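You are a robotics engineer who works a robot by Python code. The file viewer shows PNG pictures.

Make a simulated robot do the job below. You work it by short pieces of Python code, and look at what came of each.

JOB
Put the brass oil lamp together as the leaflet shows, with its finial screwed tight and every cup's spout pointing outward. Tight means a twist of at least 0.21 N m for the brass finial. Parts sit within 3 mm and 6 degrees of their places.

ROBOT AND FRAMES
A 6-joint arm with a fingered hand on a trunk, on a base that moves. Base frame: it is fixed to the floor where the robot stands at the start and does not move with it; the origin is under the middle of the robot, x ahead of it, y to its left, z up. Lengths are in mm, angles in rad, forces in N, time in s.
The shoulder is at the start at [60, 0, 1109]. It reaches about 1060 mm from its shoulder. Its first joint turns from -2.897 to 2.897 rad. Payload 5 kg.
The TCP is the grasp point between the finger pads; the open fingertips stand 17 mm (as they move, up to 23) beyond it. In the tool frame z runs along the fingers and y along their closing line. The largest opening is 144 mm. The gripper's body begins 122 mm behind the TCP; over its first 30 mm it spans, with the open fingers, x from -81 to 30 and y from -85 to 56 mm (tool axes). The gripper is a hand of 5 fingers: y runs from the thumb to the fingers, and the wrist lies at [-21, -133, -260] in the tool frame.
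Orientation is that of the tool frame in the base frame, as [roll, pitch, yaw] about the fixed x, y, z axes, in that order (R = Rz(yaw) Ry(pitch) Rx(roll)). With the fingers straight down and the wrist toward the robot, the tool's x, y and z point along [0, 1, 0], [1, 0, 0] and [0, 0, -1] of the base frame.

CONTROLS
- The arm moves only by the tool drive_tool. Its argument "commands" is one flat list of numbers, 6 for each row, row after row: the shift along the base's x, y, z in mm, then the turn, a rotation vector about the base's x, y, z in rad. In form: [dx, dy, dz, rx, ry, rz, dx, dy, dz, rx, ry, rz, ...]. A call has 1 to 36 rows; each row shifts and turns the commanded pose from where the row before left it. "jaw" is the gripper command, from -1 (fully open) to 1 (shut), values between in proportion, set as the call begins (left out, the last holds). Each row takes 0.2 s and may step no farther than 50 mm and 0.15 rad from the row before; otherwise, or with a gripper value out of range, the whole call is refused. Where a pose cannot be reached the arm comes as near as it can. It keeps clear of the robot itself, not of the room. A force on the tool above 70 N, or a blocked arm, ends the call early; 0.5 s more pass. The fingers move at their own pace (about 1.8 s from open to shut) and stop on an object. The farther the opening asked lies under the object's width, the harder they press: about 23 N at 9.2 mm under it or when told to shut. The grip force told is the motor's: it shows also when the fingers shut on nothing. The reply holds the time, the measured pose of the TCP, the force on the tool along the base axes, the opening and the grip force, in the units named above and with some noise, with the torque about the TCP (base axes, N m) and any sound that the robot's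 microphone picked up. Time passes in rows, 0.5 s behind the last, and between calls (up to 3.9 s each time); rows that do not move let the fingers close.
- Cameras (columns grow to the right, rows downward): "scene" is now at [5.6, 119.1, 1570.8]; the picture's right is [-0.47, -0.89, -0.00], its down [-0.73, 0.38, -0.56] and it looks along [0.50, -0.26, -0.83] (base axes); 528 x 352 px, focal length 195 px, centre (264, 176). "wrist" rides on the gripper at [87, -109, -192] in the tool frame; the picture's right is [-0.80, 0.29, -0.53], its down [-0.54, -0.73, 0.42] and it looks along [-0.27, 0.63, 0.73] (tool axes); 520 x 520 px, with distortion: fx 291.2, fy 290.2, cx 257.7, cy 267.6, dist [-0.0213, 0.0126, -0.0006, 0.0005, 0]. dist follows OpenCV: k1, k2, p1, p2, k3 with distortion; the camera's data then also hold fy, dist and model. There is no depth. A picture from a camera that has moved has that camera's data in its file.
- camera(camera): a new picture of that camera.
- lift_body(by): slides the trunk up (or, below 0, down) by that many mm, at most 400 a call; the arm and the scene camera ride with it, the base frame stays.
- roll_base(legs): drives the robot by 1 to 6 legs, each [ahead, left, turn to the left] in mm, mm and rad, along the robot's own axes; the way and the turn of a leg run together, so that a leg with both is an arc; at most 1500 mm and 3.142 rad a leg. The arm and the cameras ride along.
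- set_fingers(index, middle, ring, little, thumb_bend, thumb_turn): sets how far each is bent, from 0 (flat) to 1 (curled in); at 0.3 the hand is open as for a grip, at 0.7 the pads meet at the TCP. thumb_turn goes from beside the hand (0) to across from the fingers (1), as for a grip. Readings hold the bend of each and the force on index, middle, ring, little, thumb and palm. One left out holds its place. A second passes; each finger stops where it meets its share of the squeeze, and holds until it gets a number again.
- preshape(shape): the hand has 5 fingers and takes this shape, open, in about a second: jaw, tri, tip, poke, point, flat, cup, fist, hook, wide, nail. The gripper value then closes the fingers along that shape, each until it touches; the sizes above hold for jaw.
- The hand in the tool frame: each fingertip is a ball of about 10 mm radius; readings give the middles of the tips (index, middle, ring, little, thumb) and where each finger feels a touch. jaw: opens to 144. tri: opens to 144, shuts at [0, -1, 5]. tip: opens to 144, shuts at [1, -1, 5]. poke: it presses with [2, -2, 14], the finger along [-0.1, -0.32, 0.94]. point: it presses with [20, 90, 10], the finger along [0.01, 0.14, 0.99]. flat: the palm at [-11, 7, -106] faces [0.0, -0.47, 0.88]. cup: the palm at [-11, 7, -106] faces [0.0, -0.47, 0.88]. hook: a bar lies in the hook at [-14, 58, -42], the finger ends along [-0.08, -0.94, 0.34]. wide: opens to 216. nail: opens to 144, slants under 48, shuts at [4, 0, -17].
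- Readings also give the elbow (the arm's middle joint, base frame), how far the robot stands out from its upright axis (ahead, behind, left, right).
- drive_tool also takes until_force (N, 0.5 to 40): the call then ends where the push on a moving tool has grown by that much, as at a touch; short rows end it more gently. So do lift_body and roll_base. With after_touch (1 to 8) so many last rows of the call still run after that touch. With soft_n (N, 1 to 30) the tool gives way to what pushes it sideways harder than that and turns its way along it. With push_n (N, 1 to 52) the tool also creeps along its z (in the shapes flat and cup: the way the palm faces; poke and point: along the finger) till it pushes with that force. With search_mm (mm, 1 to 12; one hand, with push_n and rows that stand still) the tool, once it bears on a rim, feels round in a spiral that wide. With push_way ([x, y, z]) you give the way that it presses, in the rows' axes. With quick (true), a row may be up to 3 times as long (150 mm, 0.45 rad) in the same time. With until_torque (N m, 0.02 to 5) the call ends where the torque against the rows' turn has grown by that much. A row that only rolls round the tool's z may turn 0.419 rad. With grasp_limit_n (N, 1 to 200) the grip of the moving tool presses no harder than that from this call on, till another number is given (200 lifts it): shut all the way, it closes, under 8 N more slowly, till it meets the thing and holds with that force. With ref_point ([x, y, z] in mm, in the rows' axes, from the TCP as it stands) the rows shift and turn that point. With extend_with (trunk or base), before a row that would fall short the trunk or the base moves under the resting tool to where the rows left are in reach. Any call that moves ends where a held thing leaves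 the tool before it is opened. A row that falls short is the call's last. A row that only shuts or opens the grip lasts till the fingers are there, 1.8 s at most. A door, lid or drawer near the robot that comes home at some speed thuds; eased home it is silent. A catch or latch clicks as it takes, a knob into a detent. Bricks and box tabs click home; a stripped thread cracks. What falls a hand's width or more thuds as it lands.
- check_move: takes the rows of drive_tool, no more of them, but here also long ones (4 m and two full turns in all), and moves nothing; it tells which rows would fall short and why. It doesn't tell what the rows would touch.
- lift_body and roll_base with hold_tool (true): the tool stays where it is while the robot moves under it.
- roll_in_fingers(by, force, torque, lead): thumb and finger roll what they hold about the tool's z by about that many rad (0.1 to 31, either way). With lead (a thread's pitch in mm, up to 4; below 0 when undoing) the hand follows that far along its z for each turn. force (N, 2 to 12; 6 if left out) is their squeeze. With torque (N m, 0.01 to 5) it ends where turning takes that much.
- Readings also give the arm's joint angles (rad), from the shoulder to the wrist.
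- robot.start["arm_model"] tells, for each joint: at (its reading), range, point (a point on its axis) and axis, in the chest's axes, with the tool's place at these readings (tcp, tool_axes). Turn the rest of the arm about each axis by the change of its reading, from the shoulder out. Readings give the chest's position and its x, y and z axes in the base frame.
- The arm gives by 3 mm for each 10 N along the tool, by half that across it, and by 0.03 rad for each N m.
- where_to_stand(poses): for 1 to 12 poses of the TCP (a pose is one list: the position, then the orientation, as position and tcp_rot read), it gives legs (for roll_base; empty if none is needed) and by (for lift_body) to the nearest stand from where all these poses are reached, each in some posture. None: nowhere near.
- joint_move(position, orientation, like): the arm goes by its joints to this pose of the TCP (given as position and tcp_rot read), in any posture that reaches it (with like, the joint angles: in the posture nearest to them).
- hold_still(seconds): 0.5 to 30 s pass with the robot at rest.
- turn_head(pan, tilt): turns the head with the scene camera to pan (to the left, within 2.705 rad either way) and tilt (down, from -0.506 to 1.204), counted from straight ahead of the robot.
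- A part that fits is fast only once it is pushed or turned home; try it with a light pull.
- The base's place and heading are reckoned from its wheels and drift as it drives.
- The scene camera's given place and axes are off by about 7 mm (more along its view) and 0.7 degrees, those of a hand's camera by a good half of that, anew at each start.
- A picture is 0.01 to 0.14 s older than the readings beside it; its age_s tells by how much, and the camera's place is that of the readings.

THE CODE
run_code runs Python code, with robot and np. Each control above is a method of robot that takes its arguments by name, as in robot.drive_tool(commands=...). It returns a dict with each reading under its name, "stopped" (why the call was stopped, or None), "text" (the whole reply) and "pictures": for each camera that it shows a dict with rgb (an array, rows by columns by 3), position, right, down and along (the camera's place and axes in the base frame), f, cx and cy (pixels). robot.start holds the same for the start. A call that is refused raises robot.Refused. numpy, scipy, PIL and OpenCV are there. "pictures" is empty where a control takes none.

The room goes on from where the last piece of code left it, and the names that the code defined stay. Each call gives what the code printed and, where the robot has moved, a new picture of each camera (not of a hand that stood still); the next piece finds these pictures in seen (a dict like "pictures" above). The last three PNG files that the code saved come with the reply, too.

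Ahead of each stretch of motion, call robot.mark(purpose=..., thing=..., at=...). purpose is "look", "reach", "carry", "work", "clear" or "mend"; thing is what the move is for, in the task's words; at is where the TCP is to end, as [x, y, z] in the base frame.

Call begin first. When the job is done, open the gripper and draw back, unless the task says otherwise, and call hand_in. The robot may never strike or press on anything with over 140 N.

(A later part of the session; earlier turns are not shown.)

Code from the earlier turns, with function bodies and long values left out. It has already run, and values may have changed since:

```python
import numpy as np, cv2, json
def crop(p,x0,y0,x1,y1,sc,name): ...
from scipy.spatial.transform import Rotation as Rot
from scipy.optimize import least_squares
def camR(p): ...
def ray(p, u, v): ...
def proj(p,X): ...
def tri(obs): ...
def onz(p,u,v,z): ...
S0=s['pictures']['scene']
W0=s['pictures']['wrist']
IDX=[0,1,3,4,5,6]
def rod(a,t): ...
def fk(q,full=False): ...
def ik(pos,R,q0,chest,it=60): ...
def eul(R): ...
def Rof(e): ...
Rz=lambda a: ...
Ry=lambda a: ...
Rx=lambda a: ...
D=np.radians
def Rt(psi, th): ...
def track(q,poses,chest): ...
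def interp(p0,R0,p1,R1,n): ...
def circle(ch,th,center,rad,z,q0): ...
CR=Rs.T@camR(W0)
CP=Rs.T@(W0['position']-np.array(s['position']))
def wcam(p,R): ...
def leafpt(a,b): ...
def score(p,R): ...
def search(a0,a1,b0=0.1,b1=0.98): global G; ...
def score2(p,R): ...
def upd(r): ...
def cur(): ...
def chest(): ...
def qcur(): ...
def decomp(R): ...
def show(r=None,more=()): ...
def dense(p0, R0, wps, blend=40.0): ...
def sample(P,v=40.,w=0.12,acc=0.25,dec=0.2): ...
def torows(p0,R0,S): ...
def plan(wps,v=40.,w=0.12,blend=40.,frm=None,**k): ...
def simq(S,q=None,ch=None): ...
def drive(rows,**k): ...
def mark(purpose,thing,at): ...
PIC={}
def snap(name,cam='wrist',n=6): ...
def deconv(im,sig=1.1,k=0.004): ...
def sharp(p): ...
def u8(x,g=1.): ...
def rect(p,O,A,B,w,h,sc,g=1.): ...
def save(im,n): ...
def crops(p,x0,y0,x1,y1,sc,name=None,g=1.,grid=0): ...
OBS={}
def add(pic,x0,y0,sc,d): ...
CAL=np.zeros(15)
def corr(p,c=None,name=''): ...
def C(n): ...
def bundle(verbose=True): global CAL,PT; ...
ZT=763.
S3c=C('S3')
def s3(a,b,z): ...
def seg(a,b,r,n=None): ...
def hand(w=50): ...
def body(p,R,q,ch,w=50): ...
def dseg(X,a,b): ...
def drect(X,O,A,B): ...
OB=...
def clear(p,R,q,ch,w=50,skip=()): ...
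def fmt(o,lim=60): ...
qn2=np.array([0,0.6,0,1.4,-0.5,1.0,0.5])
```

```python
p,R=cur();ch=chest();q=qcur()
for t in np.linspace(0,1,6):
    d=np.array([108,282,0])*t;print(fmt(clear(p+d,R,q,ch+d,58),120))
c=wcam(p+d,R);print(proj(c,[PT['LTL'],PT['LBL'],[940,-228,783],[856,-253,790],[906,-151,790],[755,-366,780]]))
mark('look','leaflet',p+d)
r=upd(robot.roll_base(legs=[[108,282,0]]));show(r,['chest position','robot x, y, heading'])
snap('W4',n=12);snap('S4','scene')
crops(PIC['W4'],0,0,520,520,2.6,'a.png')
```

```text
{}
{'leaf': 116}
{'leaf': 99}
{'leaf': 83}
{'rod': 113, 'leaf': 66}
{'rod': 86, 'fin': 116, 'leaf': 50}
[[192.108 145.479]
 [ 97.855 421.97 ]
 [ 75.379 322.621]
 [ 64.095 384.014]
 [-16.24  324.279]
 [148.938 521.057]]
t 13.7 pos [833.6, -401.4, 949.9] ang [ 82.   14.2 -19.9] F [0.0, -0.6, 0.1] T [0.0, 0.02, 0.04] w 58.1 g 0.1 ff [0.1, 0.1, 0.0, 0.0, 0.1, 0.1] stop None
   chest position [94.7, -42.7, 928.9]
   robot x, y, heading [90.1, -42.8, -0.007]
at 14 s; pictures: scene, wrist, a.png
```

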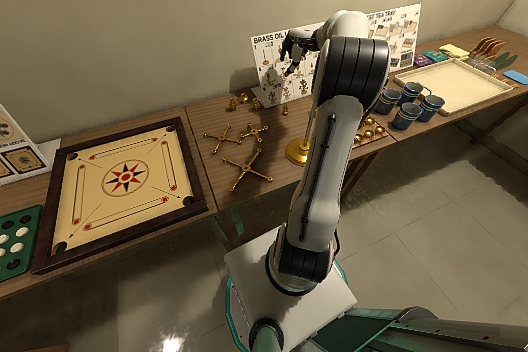

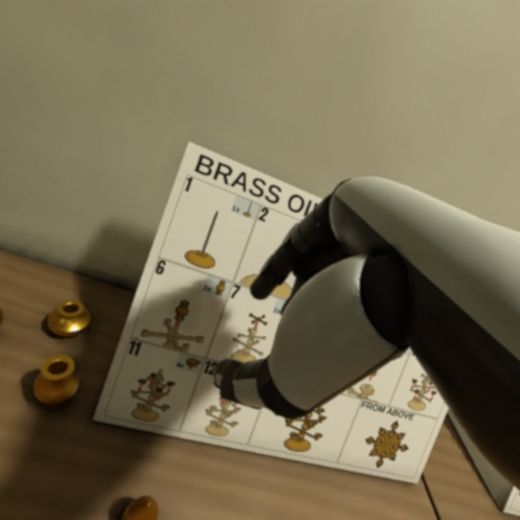

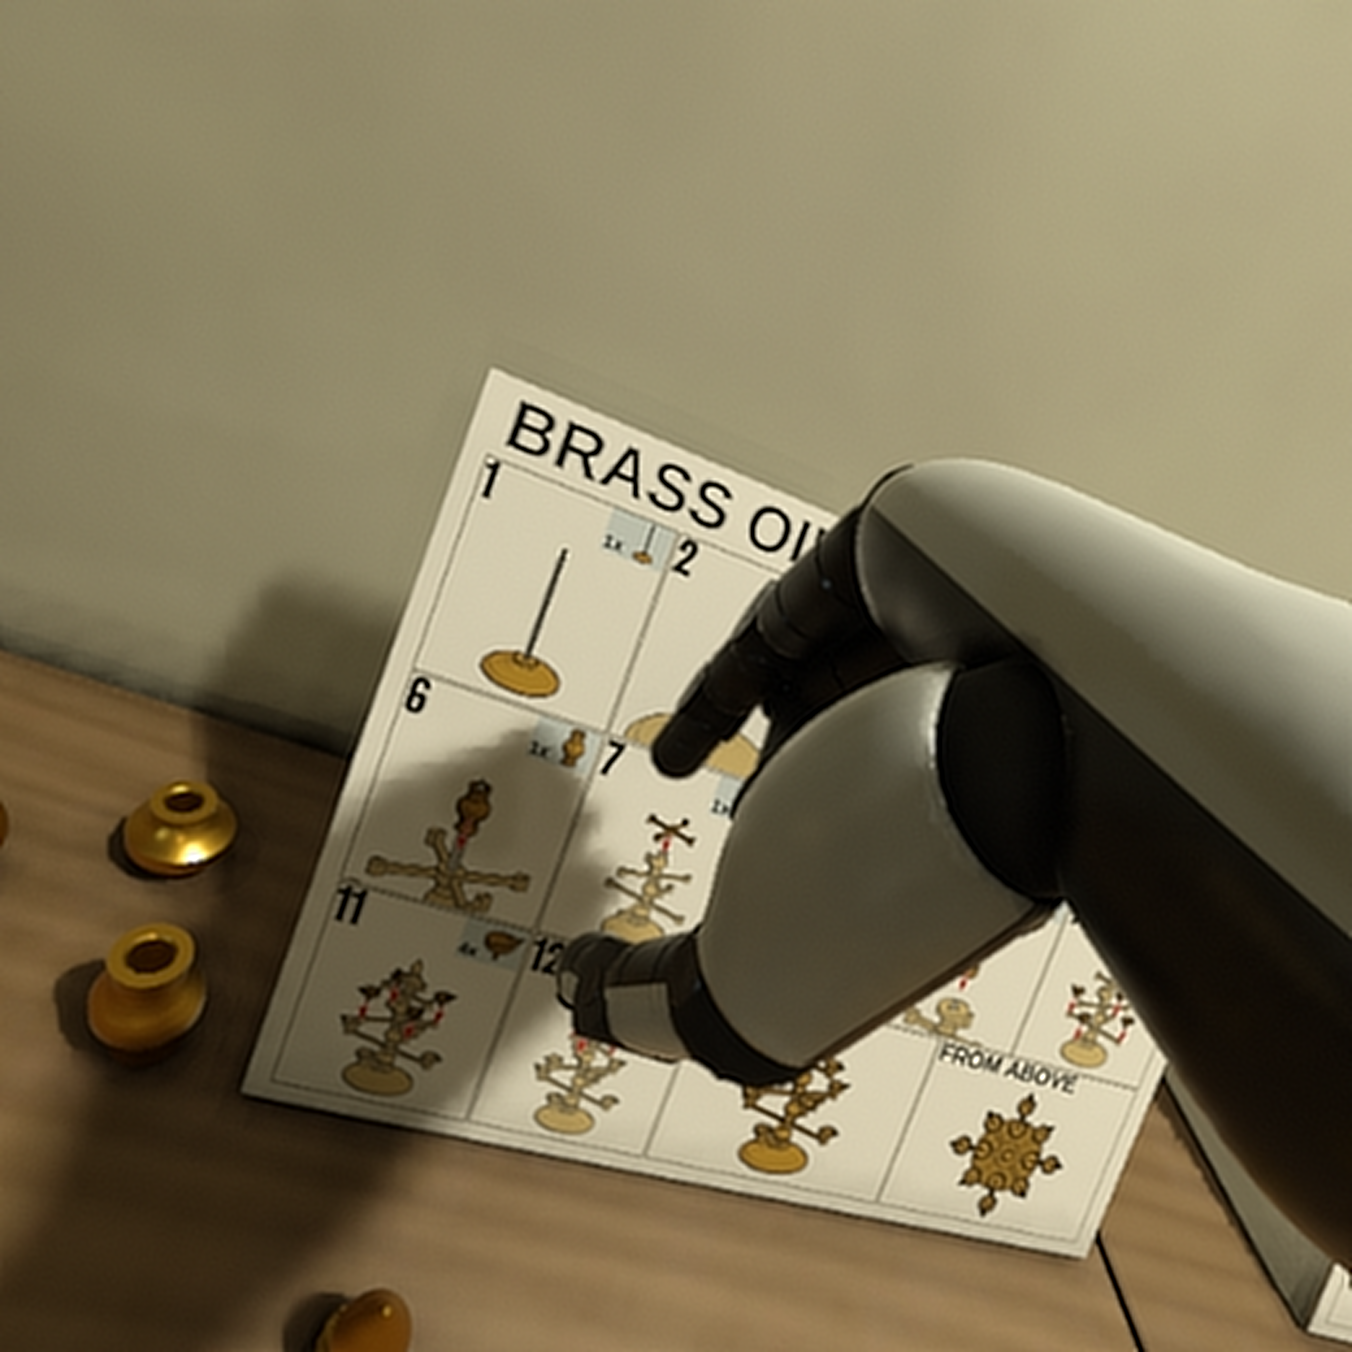

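```python
STAND={'S0':0,'W0':0,'S1':1,'W1':1,'S2':1,'W2':1,'S3':1,'W3':1}
CURST=2
CAL=np.r_[CAL[:12],np.zeros(12)]
def corr(p,c=None,name=''):
    c=CAL if c is None else c
    if p.get('corr'): p=p['raw']
    k=0 if 'dist' in p else 6
    R=camR(p);pos=np.array(p['position'])+R@c[k:k+3];R=R@Rot.from_rotvec(c[k+3:k+6]).as_matrix()
    st=STAND.get(name,CURST)
    if st!=CURST:
        o_=c[12+3*st:15+3*st];piv=np.array([500,-300,0.]);Z=Rz(o_[2]);pos=Z@(pos-piv)+piv+[o_[0],o_[1],0];R=Z@R
    o=dict(p);o.update(position=pos,right=R[:,0],down=R[:,1],along=R[:,2],corr=True,raw=p);return o
PRI={}
def bundle(verbose=True,only=None):
    global CAL,PT
    names=[k for k in OBS if len(OBS[k])>1];pics=sorted({n for k in names for n in OBS[k]})
    X0=np.array([tri([(C(n),*uv) for n,uv in OBS[k].items()])[0] for k in names])
    sig=np.array([3,3,3,.005,.005,.005,5,5,7,.01,.01,.01]+[6,6,.006]*4);NC=24
    II={n:[i for i,k in enumerate(names) if n in OBS[k]] for n in pics};UV={n:np.array([OBS[names[i]][n] for i in II[n]]) for n in pics}
    def f(x):
        c=x[:NC];X=x[NC:].reshape(-1,3);r=[c/sig]
        for n in pics:
            r.append(((proj(corr(PIC[n],c,n),X[II[n]])-UV[n])/(0.5 if n[0]=='W' else 0.7)).ravel())
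        return np.concatenate(r)
    o=least_squares(f,np.r_[CAL,X0.ravel()],loss='soft_l1',x_scale='jac');CAL=o.x[:NC];X=o.x[NC:].reshape(-1,3)
    cov=np.linalg.inv(o.jac.T@o.jac);sd=np.sqrt(np.diag(cov))
    PT.update(dict(zip(names,X)));print('CAL',CAL[:3],CAL[3:6]*1000,'sd',sd[:3],sd[3:6]*1000,'\n scene',CAL[6:9],CAL[9:12]*1000,CAL[12:])
    if verbose:
        for i,k in enumerate(names):
            if only is None or k in only: print(k,X[i].round(1),sd[NC+3*i:NC+3+3*i].round(1),{n:round(float(np.linalg.norm(proj(C(n),X[i])[0]-uv)),1) for n,uv in OBS[k].items()})
add('W4',0,0,2.6,dict(LTL=(491,367),LBL=(243,1092),LBR=(1087,1257),star=(1006,1155),bulb=(184,797),sp3=(150,953)))
bundle()
A=PT['LBR']-PT['LBL'];A/=np.linalg.norm(A);B=PT['LBL']-PT['LTL'];B/=np.linalg.norm(B)
a=rect(C('W4'),PT['LTL']+B*120,A,B,100,105,8);b=rect(C('W3'),PT['LTL']+A*245+B*25,A,B,100,105,8)
save(np.hstack([b,a]),'a.png')
crops(PIC['S4'],190,20,380,200,7,'b.png',0.8)
```

```text
CAL [ 0.566 -0.092  1.12 ] [-0.735 -3.107 -3.739] sd [2.697 2.726 3.139] [1.413 2.243 2.061] 
 scene [-2.924  0.413 -5.948] [-13.479 -17.072  -2.039] [-2.285  0.886  0.001 -3.204  0.71  -0.     0.    -0.    -0.     0.    -0.     0.   ]
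LTL [ 983.9 -303.7 1028.2] [7.1 2.8 3.4] {'S3': 0.3, 'S2': 0.3, 'W0': 0.2, 'S0': 0.1, 'W4': 0.0}
LBL [ 832.9 -295.3  766.8] [3.6 2.9 3.8] {'S3': 0.5, 'S2': 0.3, 'W1': 0.1, 'W0': 0.4, 'S0': 0.2, 'W4': 0.1}
LBR [ 813.  -716.2  764.9] [3.3 3.1 3.5] {'S3': 0.1, 'S2': 0.1, 'W1': 0.4, 'W0': 0.1, 'S0': 0.4, 'W2': 0.2, 'W4': 0.2}
rodbot [ 508.6 -307.1  801.4] [4.3 3.3 4.1] {'S3': 0.6, 'S2': 0.4, 'W1': 0.3, 'W0': 0.4, 'S0': 0.6}
rodtop [ 504.  -307.7 1052.7] [5.  3.1 3.4] {'S3': 0.2, 'S2': 0.4, 'W0': 0.1, 'S0': 0.3}
big [530.9 -53.6 779.6] [5.6 3.6 4.8] {'S3': 0.3, 'S2': 0.3, 'W0': 0.0, 'S0': 0.0}
mid [737.3 -25.9 773.5] [10.6  4.   9.8] {'S3': 0.1, 'S2': 0.2, 'S0': 0.2}
small [ 698.3 -170.1  776.8] [10.7  3.7 10.5] {'S3': 0.2, 'S2': 0.1, 'S0': 0.5}
crown [ 685.4 -494.5  795.5] [5.  3.2 4.1] {'S3': 0.1, 'S2': 0.1, 'W1': 0.3, 'W0': 0.3, 'S0': 0.1}
trayA [ 609.2 -458.6  774.1] [5.1 3.4 4.5] {'S3': 0.9, 'S2': 0.3, 'W1': 0.2, 'S0': 0.3}
trayB [ 420.  -447.   776.2] [4.4 3.5 4.6] {'S3': 0.5, 'S2': 0.5, 'W1': 0.5, 'W0': 0.7, 'S0': 0.5}
sp1 [ 903.3 -149.7  821.4] [8.6 3.5 5.1] {'S3': 0.5, 'S2': 0.3, 'W0': 0.3, 'S0': 0.5}
bulb [ 939.8 -224.9  804.4] [6.4 3.6 6.9] {'S3': 0.4, 'S2': 0.2, 'W4': 0.0}
sp3 [ 851.7 -251.8  819.9] [3.7 2.9 4. ] {'S3': 0.5, 'S2': 0.3, 'W1': 0.2, 'S0': 0.4, 'W4': 0.0}
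star [ 838.8 -646.6  804. ] [3.3 3.  3.4] {'S3': 0.1, 'S2': 0.3, 'W1': 0.4, 'W0': 0.1, 'S0': 0.2, 'W2': 1.0, 'W3': 0.3, 'W4': 0.3}
LTR [ 969.3 -726.7 1024.5] [4.1 3.  3.1] {'W0': 0.4, 'S0': 0.6, 'W2': 0.4, 'W3': 0.3}
at 14 s; pictures: a.png, b.png
```

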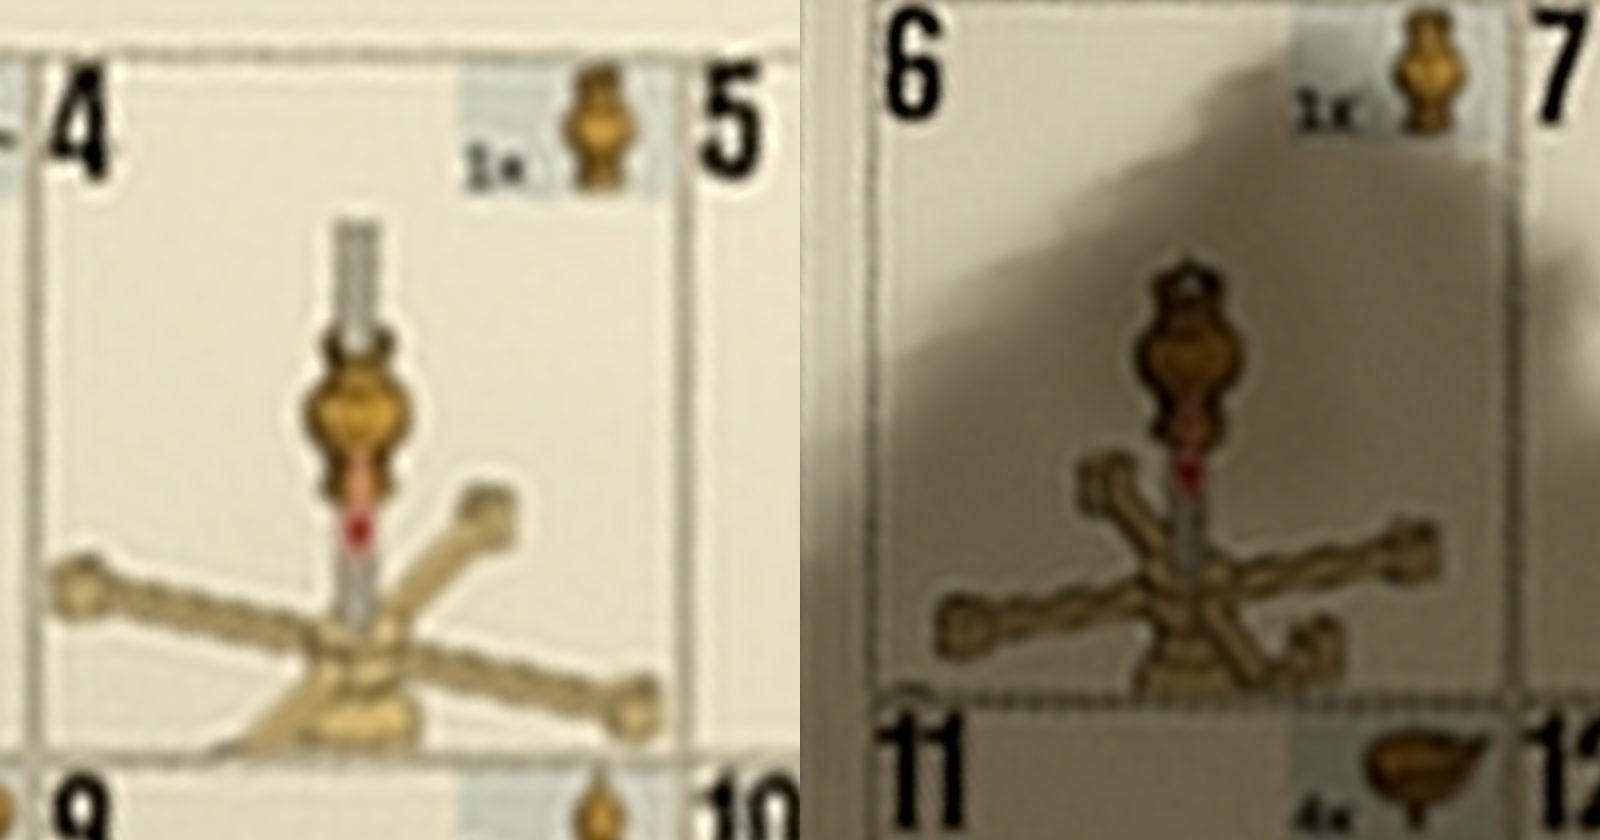

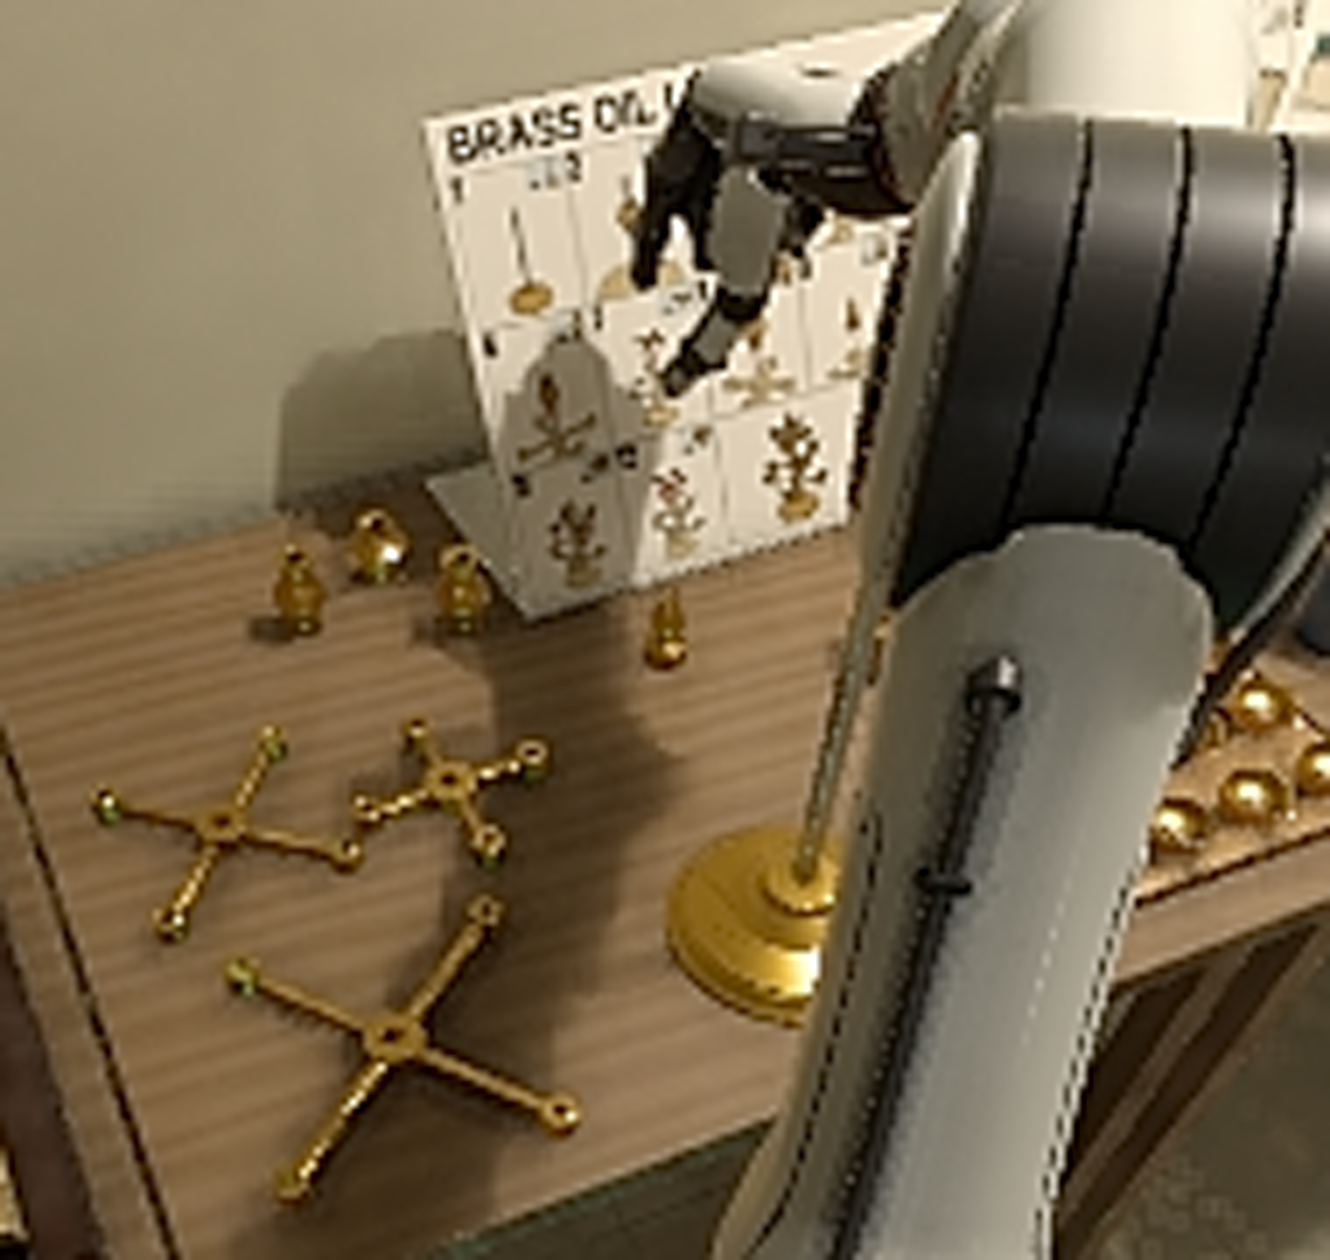

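```python
add('S4',190,20,7,dict(LTL=(421,120),LBL=(530,622),rodbot=(803,875),big=(392,1034),mid=(219,822),small=(449,778),sp1=(293,556),bulb=(374,522),sp3=(457,558)))
ZT=764.
W4=C('W4');print('back edge',onz(W4,0,650/2.6,ZT),onz(W4,345/2.6,757/2.6,ZT))
print('plate corner',onz(C('S4'),190+428/7,20+480/7,ZT+2))
OB.update(sp1=([903,-150,770],[903,-150,808],14),sp3=([852,-252,770],[852,-252,808],14),bulb=([939,-225,780],[939,-225,786],20),rod=([507,-307,800],[507,-307,1047],6))
def checkpath(S,w=58,skip=(),lim=60,q=None):
    Q,E=simq(S,q);ch=chest();m={}
    for (p,R),q in zip(S,Q):
        for k,v in clear(p,R,q,ch,w,skip).items(): m[k]=min(m.get(k,999),v)
    print('rows',len(S),'ikerr',E.max().round(1),'q end',Q[-1][IDX].round(2),'min|q6|',np.abs(Q[:,5]).min().round(2),'q4',Q[:,3].min().round(2),Q[:,3].max().round(2),'maxdq',np.abs(np.diff(Q,axis=0)).max().round(2) if len(Q)>1 else 0,'clear',fmt(m,lim))
    return Q,E,m
rows,S=plan([([860,-215,930],Rt(D(25),D(22))),([925,-218,860],Rt(D(-26),D(25))),([938,-225,787],Rt(D(-26),D(25)))]);checkpath(S,skip=('bulb',))
tp=[865,-215,915];rows,S=plan([(tp,Rt(D(22),D(22)))]);Q,E,m=checkpath(S)
print(proj(wcam(tp,Rt(D(22),D(22))),[PT[k] for k in('sp1','sp3','bulb','LBL','LTL','small','crown')]))
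if E.max()<1 and min(m.values())>25:
    mark('reach','bulb-shaped spacer',[938,-225,787])
    r=drive(rows);show(r,['joint angles']);snap('W5',n=10);snap('S5','scene')
    crops(PIC['W5'],0,0,520,520,2.6,'a.png',0.8);crops(PIC['S5'],190,20,380,200,7,'b.png',0.8)
```

```text
back edge [1046.198  -83.83   764.   ] [1034.186 -275.591  764.   ]
plate corner [1021.447 -305.384  766.   ]
rows 21 ikerr 0.0 q end [ 0.01  1.    0.84 -1.26  1.58  1.91] min|q6| 0.39 q4 0.84 1.63 maxdq 0.46 clear {'sp1': 15, 'sp3': 8, 'leaf': 9, 'wall': 22, 'table': 8}
rows 12 ikerr 0.0 q end [ 0.17  0.35  1.56 -0.81  0.78  1.32] min|q6| 0.36 q4 1.4 1.64 maxdq 0.51 clear {'leaf': 26}
[[164.155 392.486]
 [268.778 353.273]
 [194.296 324.742]
 [290.227 354.03 ]
 [236.673  94.294]
 [334.098 540.341]
 [445.224 317.458]]
t 16.7 pos [866.8, -214.7, 917.0] ang [21.9 21.7  0. ] F [-1.5, 0.5, 0.0] T [-0.01, -0.03, 0.01] w 58.1 g 0.0 ff [0.0, 0.0, 0.0, 0.1, 0.0, 0.0] stop None
   joints allow a turn about the tool's z of [1.222, -0.524]
   joint angles [0.161, 0.361, 0.0, 1.541, -0.817, 0.792, 1.316]
at 17 s; pictures: scene, wrist, a.png, b.png
```

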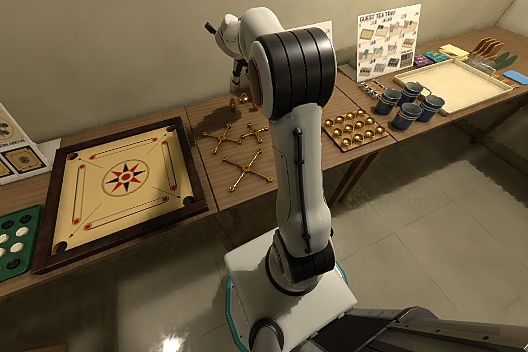

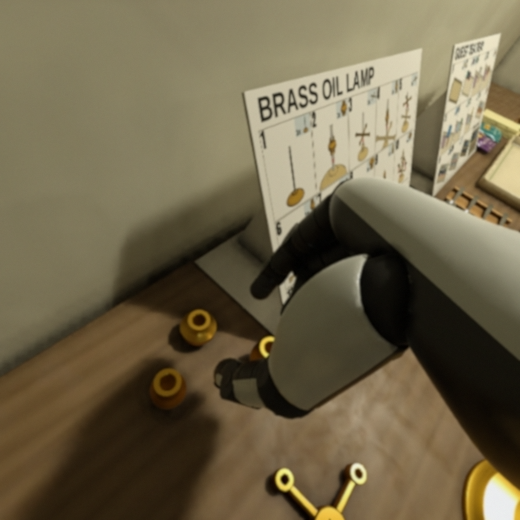

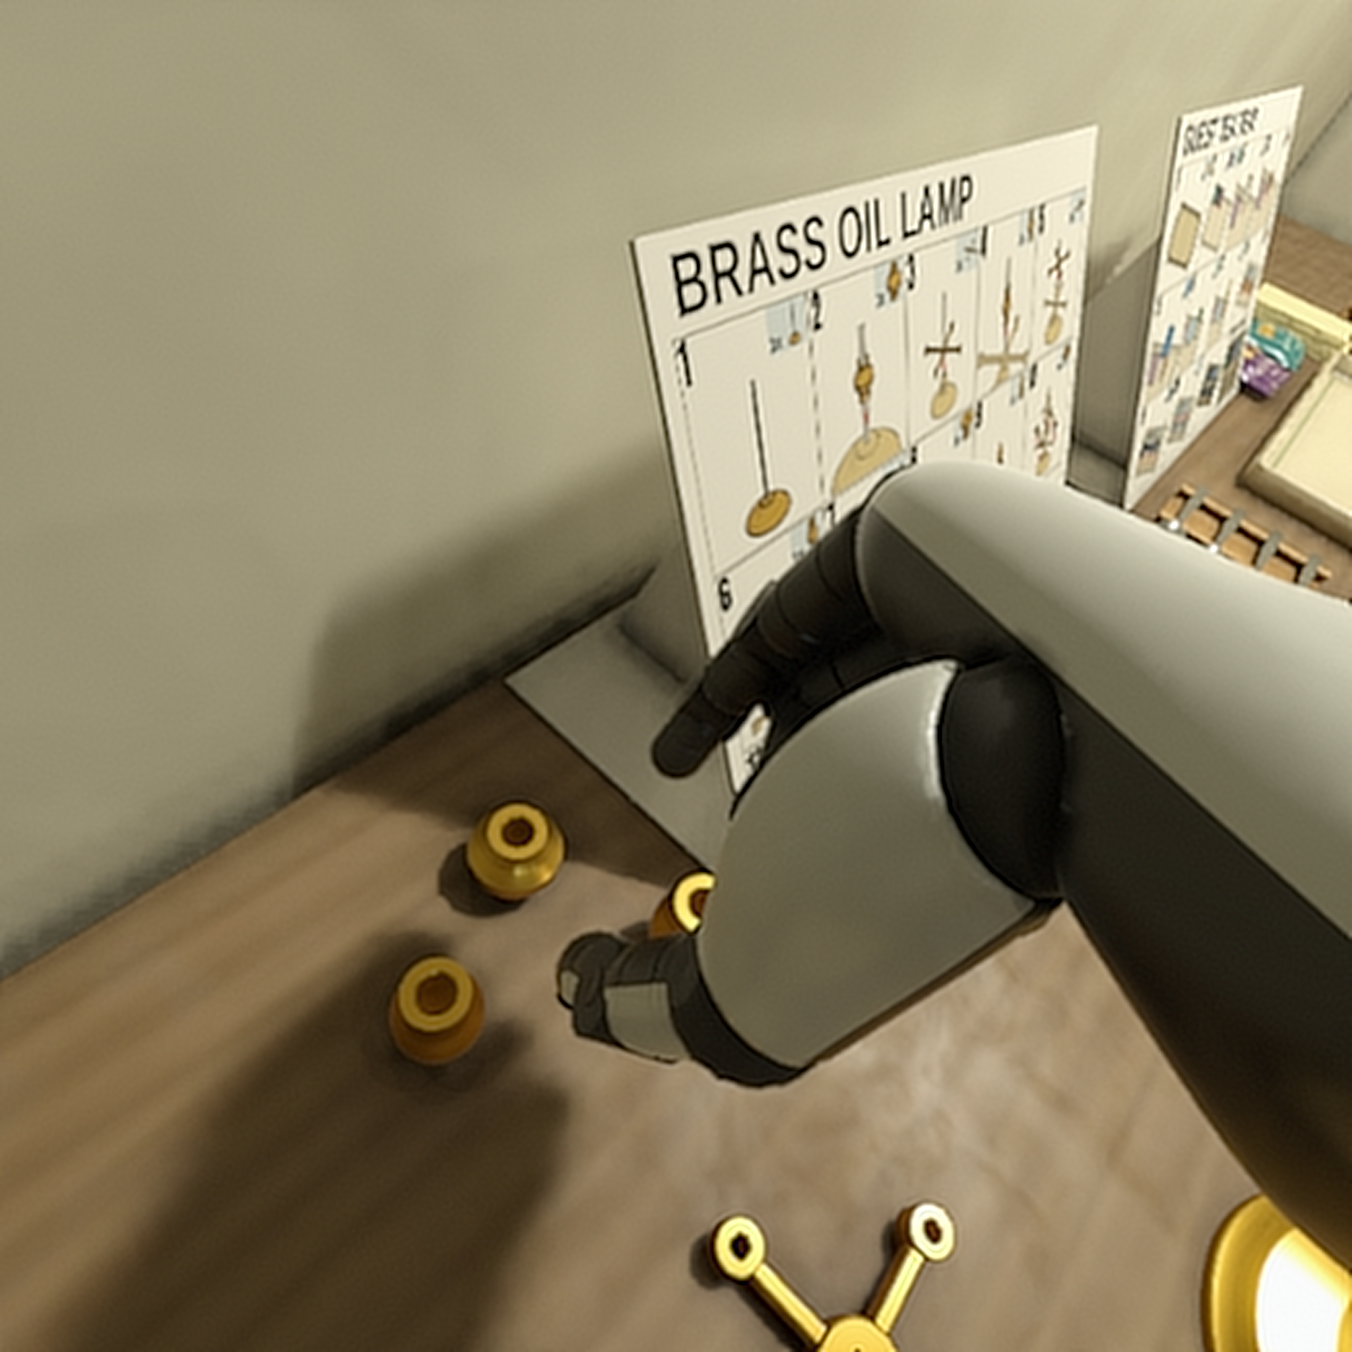

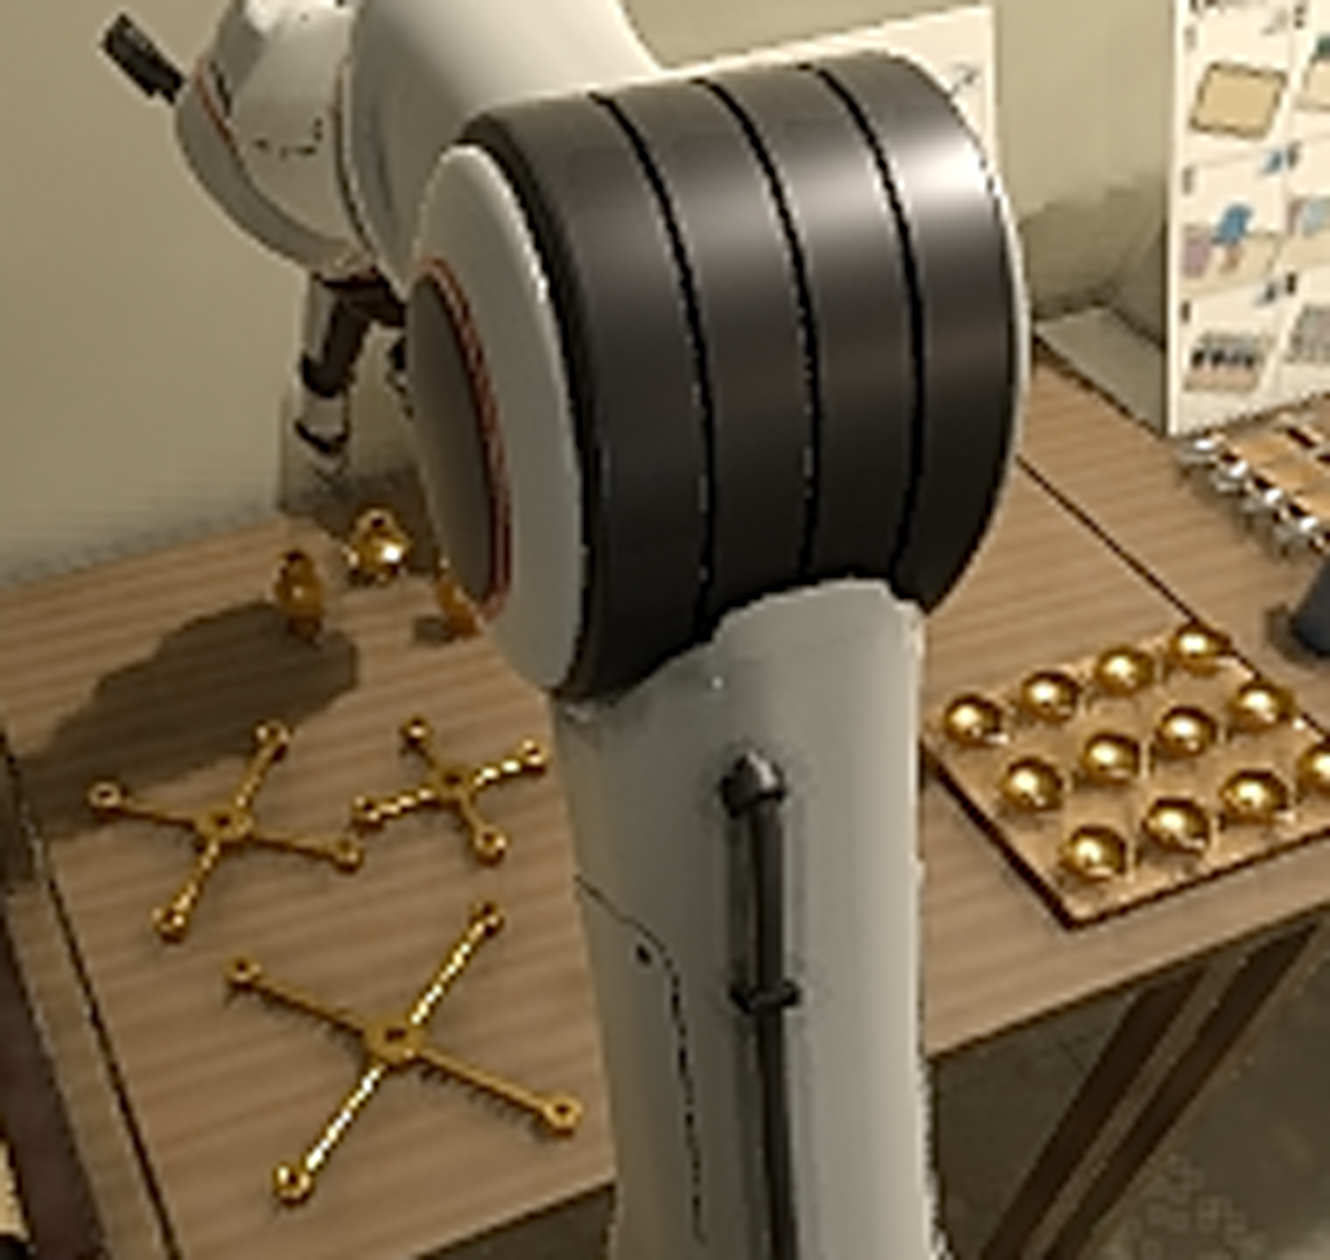

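```python
add('W5',0,0,2.6,dict(LTL=(637,238),LTR=(1097,126),bulb=(518,831),sp1=(435,993),plate=(506,682),smallA=(740,1247),smallB=(931,1232)))
add('S4',190,20,7,dict(plate=(428,480),smallA=(414,731),smallB=(532,751)))
add('S3',120,30,7,dict(smallA=(453,690),smallB=(557,722)))
bundle()
a=crops(PIC['W4'],20,290,110,420,8,None,0.7,10);b=crops(PIC['W5'],140,290,230,420,8,None,0.7,10)
save(np.hstack([a,b]),'a.png')
```

```text
CAL [3.508 5.438 0.233] [-2.164 -4.475 -6.074] sd [1.924 2.537 2.355] [1.213 2.173 1.826] 
 scene [-0.293  1.874 -5.23 ] [-15.246 -14.416  -1.265] [-1.212  1.369 -0.001 -2.239  0.69  -0.001  0.    -0.     0.     0.     0.    -0.   ]
LTL [ 977.8 -307.7 1025.6] [1.3 1.  3.6] {'S3': 0.1, 'S2': 0.4, 'W0': 0.3, 'S0': 0.1, 'W4': 0.3, 'S4': 0.5, 'W5': 0.2}
LBL [ 827.8 -299.5  764.1] [2.  1.1 4.3] {'S3': 0.3, 'S2': 0.2, 'W1': 0.1, 'W0': 0.5, 'S0': 0.1, 'W4': 0.1, 'S4': 0.6}
LBR [ 808.7 -720.5  762.2] [1.9 1.6 4.3] {'S3': 0.1, 'S2': 0.1, 'W1': 0.5, 'W0': 0.2, 'S0': 0.4, 'W2': 0.4, 'W4': 0.3}
rodbot [ 505.6 -310.9  798.6] [2.9 1.6 4.5] {'S3': 0.6, 'S2': 0.5, 'W1': 0.4, 'W0': 0.5, 'S0': 0.6, 'S4': 0.3}
rodtop [ 501.6 -311.3 1050.4] [4.3 1.7 4. ] {'S3': 0.3, 'S2': 0.5, 'W0': 0.2, 'S0': 0.4}
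big [529.3 -56.9 776.2] [3.8 2.  4.9] {'S3': 0.3, 'S2': 0.2, 'W0': 0.1, 'S0': 0.1, 'S4': 0.3}
mid [734.8 -30.3 771. ] [8.1 2.2 8.4] {'S3': 0.1, 'S2': 0.1, 'S0': 0.2, 'S4': 0.2}
small [ 696.6 -174.3  774.1] [8.  2.5 8.7] {'S3': 0.1, 'S2': 0.1, 'S0': 0.7, 'S4': 0.5}
crown [ 681.7 -498.7  792.8] [4.  1.5 4.6] {'S3': 0.1, 'S2': 0.1, 'W1': 0.3, 'W0': 0.2, 'S0': 0.1}
trayA [ 605.7 -462.7  771.1] [4.2 1.8 4.9] {'S3': 0.9, 'S2': 0.4, 'W1': 0.2, 'S0': 0.2}
trayB [ 417.  -450.9  773.2] [3.3 1.8 4.9] {'S3': 0.3, 'S2': 0.5, 'W1': 0.5, 'W0': 0.6, 'S0': 0.5}
sp1 [ 901.5 -155.4  818.3] [1.4 1.4 4.3] {'S3': 0.4, 'S2': 0.1, 'W0': 0.9, 'S0': 0.5, 'S4': 0.2, 'W5': 0.1}
bulb [ 933.  -229.6  803.3] [1.3 1.2 4.4] {'S3': 0.4, 'S2': 0.3, 'W4': 0.1, 'S4': 0.3, 'W5': 0.1}
sp3 [ 846.8 -255.9  816.9] [2.2 1.1 4.3] {'S3': 0.7, 'S2': 0.4, 'W1': 0.2, 'S0': 0.6, 'W4': 0.1, 'S4': 0.2}
star [ 834.5 -650.8  801.3] [2.  1.4 4.1] {'S3': 0.1, 'S2': 0.3, 'W1': 0.4, 'W0': 0.1, 'S0': 0.3, 'W2': 0.8, 'W3': 0.3, 'W4': 0.2}
LTR [ 959.9 -729.  1022.9] [1.7 1.6 3.5] {'W0': 0.4, 'S0': 0.5, 'W2': 1.1, 'W3': 0.6, 'W5': 0.3}
plate [1022.9 -309.6  757.9] [4.5 4.3 8.8] {'W5': 0.1, 'S4': 0.5}
smallA [ 754.1 -176.7  771.6] [1.7 1.5 5. ] {'W5': 0.0, 'S4': 0.4, 'S3': 0.6}
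smallB [ 694.7 -231.6  774.3] [1.8 1.6 4.6] {'W5': 0.0, 'S4': 0.4, 'S3': 0.3}
at 17 s; pictures: a.png
```

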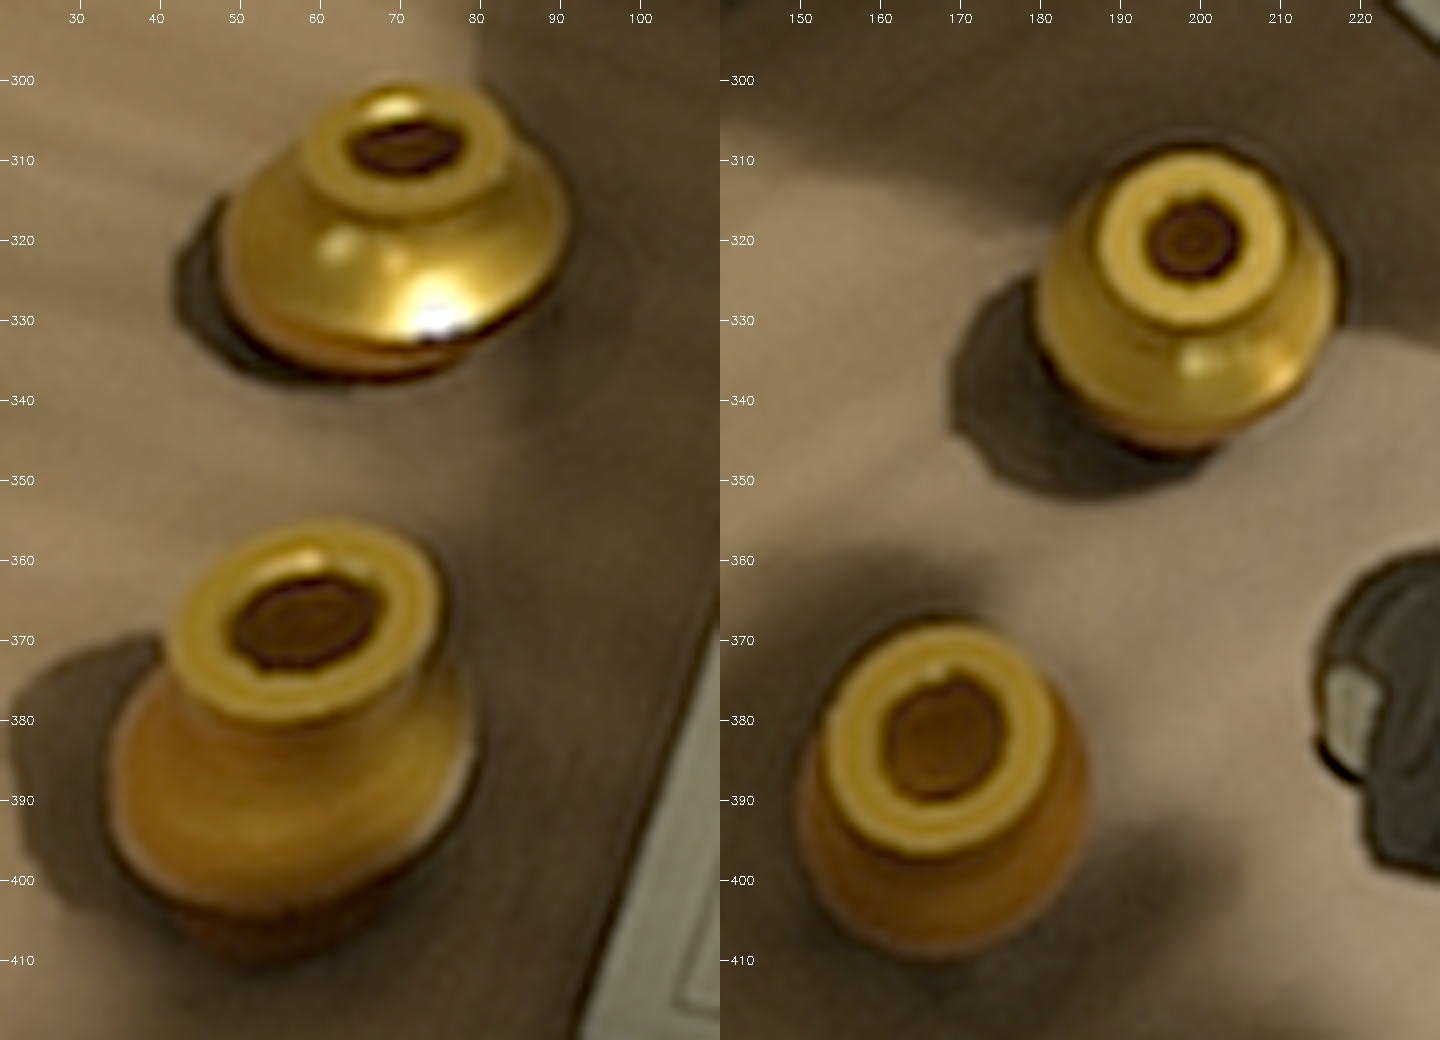

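```python
ps=[robot.camera(camera='wrist')['pictures']['wrist'] for i in range(5)]
print(np.array([np.r_[x['position'],x['along']*1000] for x in ps]))
for n in('W1','W2','W3','W4','W5'):
    p,R=PIC[n]['tcp'];print(n,R.T@(PIC[n]['position']-p),Rot.from_matrix((R@CR).T@camR(PIC[n])).as_rotvec()*1000)
def circ(c,r,ax=(0,0,1),n=48):
    ax=np.array(ax,float);ax/=np.linalg.norm(ax);a=np.cross(ax,[0,1,0.01]);a/=np.linalg.norm(a);b=np.cross(ax,a);t=np.linspace(0,2*np.pi,n+1)
    return np.array(c)+r*(np.outer(np.cos(t),a)+np.outer(np.sin(t),b))
def over(p,box,sc,curves=(),pts=(),g=0.7,grid=10):
    x0,y0,x1,y1=box;im=crops(p,x0,y0,x1,y1,sc,None,g,grid).copy()
    cols=[(255,0,0),(0,255,255),(0,255,0),(255,0,255),(80,80,255),(255,255,255)]
    for i,cv in enumerate(curves):
        u=((proj(p,cv)-[x0,y0])*sc*16).astype(np.int32);cv2.polylines(im,[u],False,cols[i%6],1,cv2.LINE_AA,4)
    for X in pts:
        u=((proj(p,X)[0]-[x0,y0])*sc);cv2.drawMarker(im,(int(u[0]),int(u[1])),(255,255,255),cv2.MARKER_CROSS,10,1)
    return im
def tipcurves(n,r=10):
    p,R=PIC[n]['tcp'];t=np.array(PIC[n]['reading']['fingertips'])[[0,4]];c=C(n)
    return [circ(p+R@x,r,p+R@x-c['position']) for x in t],[p+R@x for x in t]
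cv,pt=tipcurves('W5');save(over(C('W5'),(190,240,310,420),7,cv,pt),'b.png')
bb=PT['bulb'];t3=PT['sp3'];t1=PT['sp1']
cs=[circ(bb,11.5),circ(bb-[0,0,20],20),circ(bb,6),circ(t3,11.5),circ(t3-[0,0,27],16),circ(t3,6),circ(t1,11.5),circ(t1-[0,0,27],16)]
save(np.hstack([over(C('W4'),(20,290,110,420),8,cs),over(C('W5'),(140,290,230,420),8,cs)]),'a.png')
```

```text
[[ 834.9 -110.2 1125.9  254.2 -573.9 -778.5]
 [ 834.9 -110.2 1125.9  254.2 -573.9 -778.5]
 [ 834.9 -110.2 1125.9  254.2 -573.9 -778.5]
 [ 834.9 -110.2 1125.9  254.2 -573.9 -778.5]
 [ 834.9 -110.2 1125.9  254.2 -573.9 -778.5]]
W1 [  86.397 -108.456 -192.236] [-1.908  0.363 -1.81 ]
W2 [  87.83  -106.965 -190.581] [-1.6    0.11  -3.498]
W3 [  87.278 -108.592 -190.66 ] [-2.65  -1.292 -4.64 ]
W4 [  87.698 -108.039 -191.773] [-1.873  0.3   -2.114]
W5 [  85.791 -108.972 -190.636] [-1.926 -0.437 -3.09 ]
at 17 s; pictures: b.png, a.png
```

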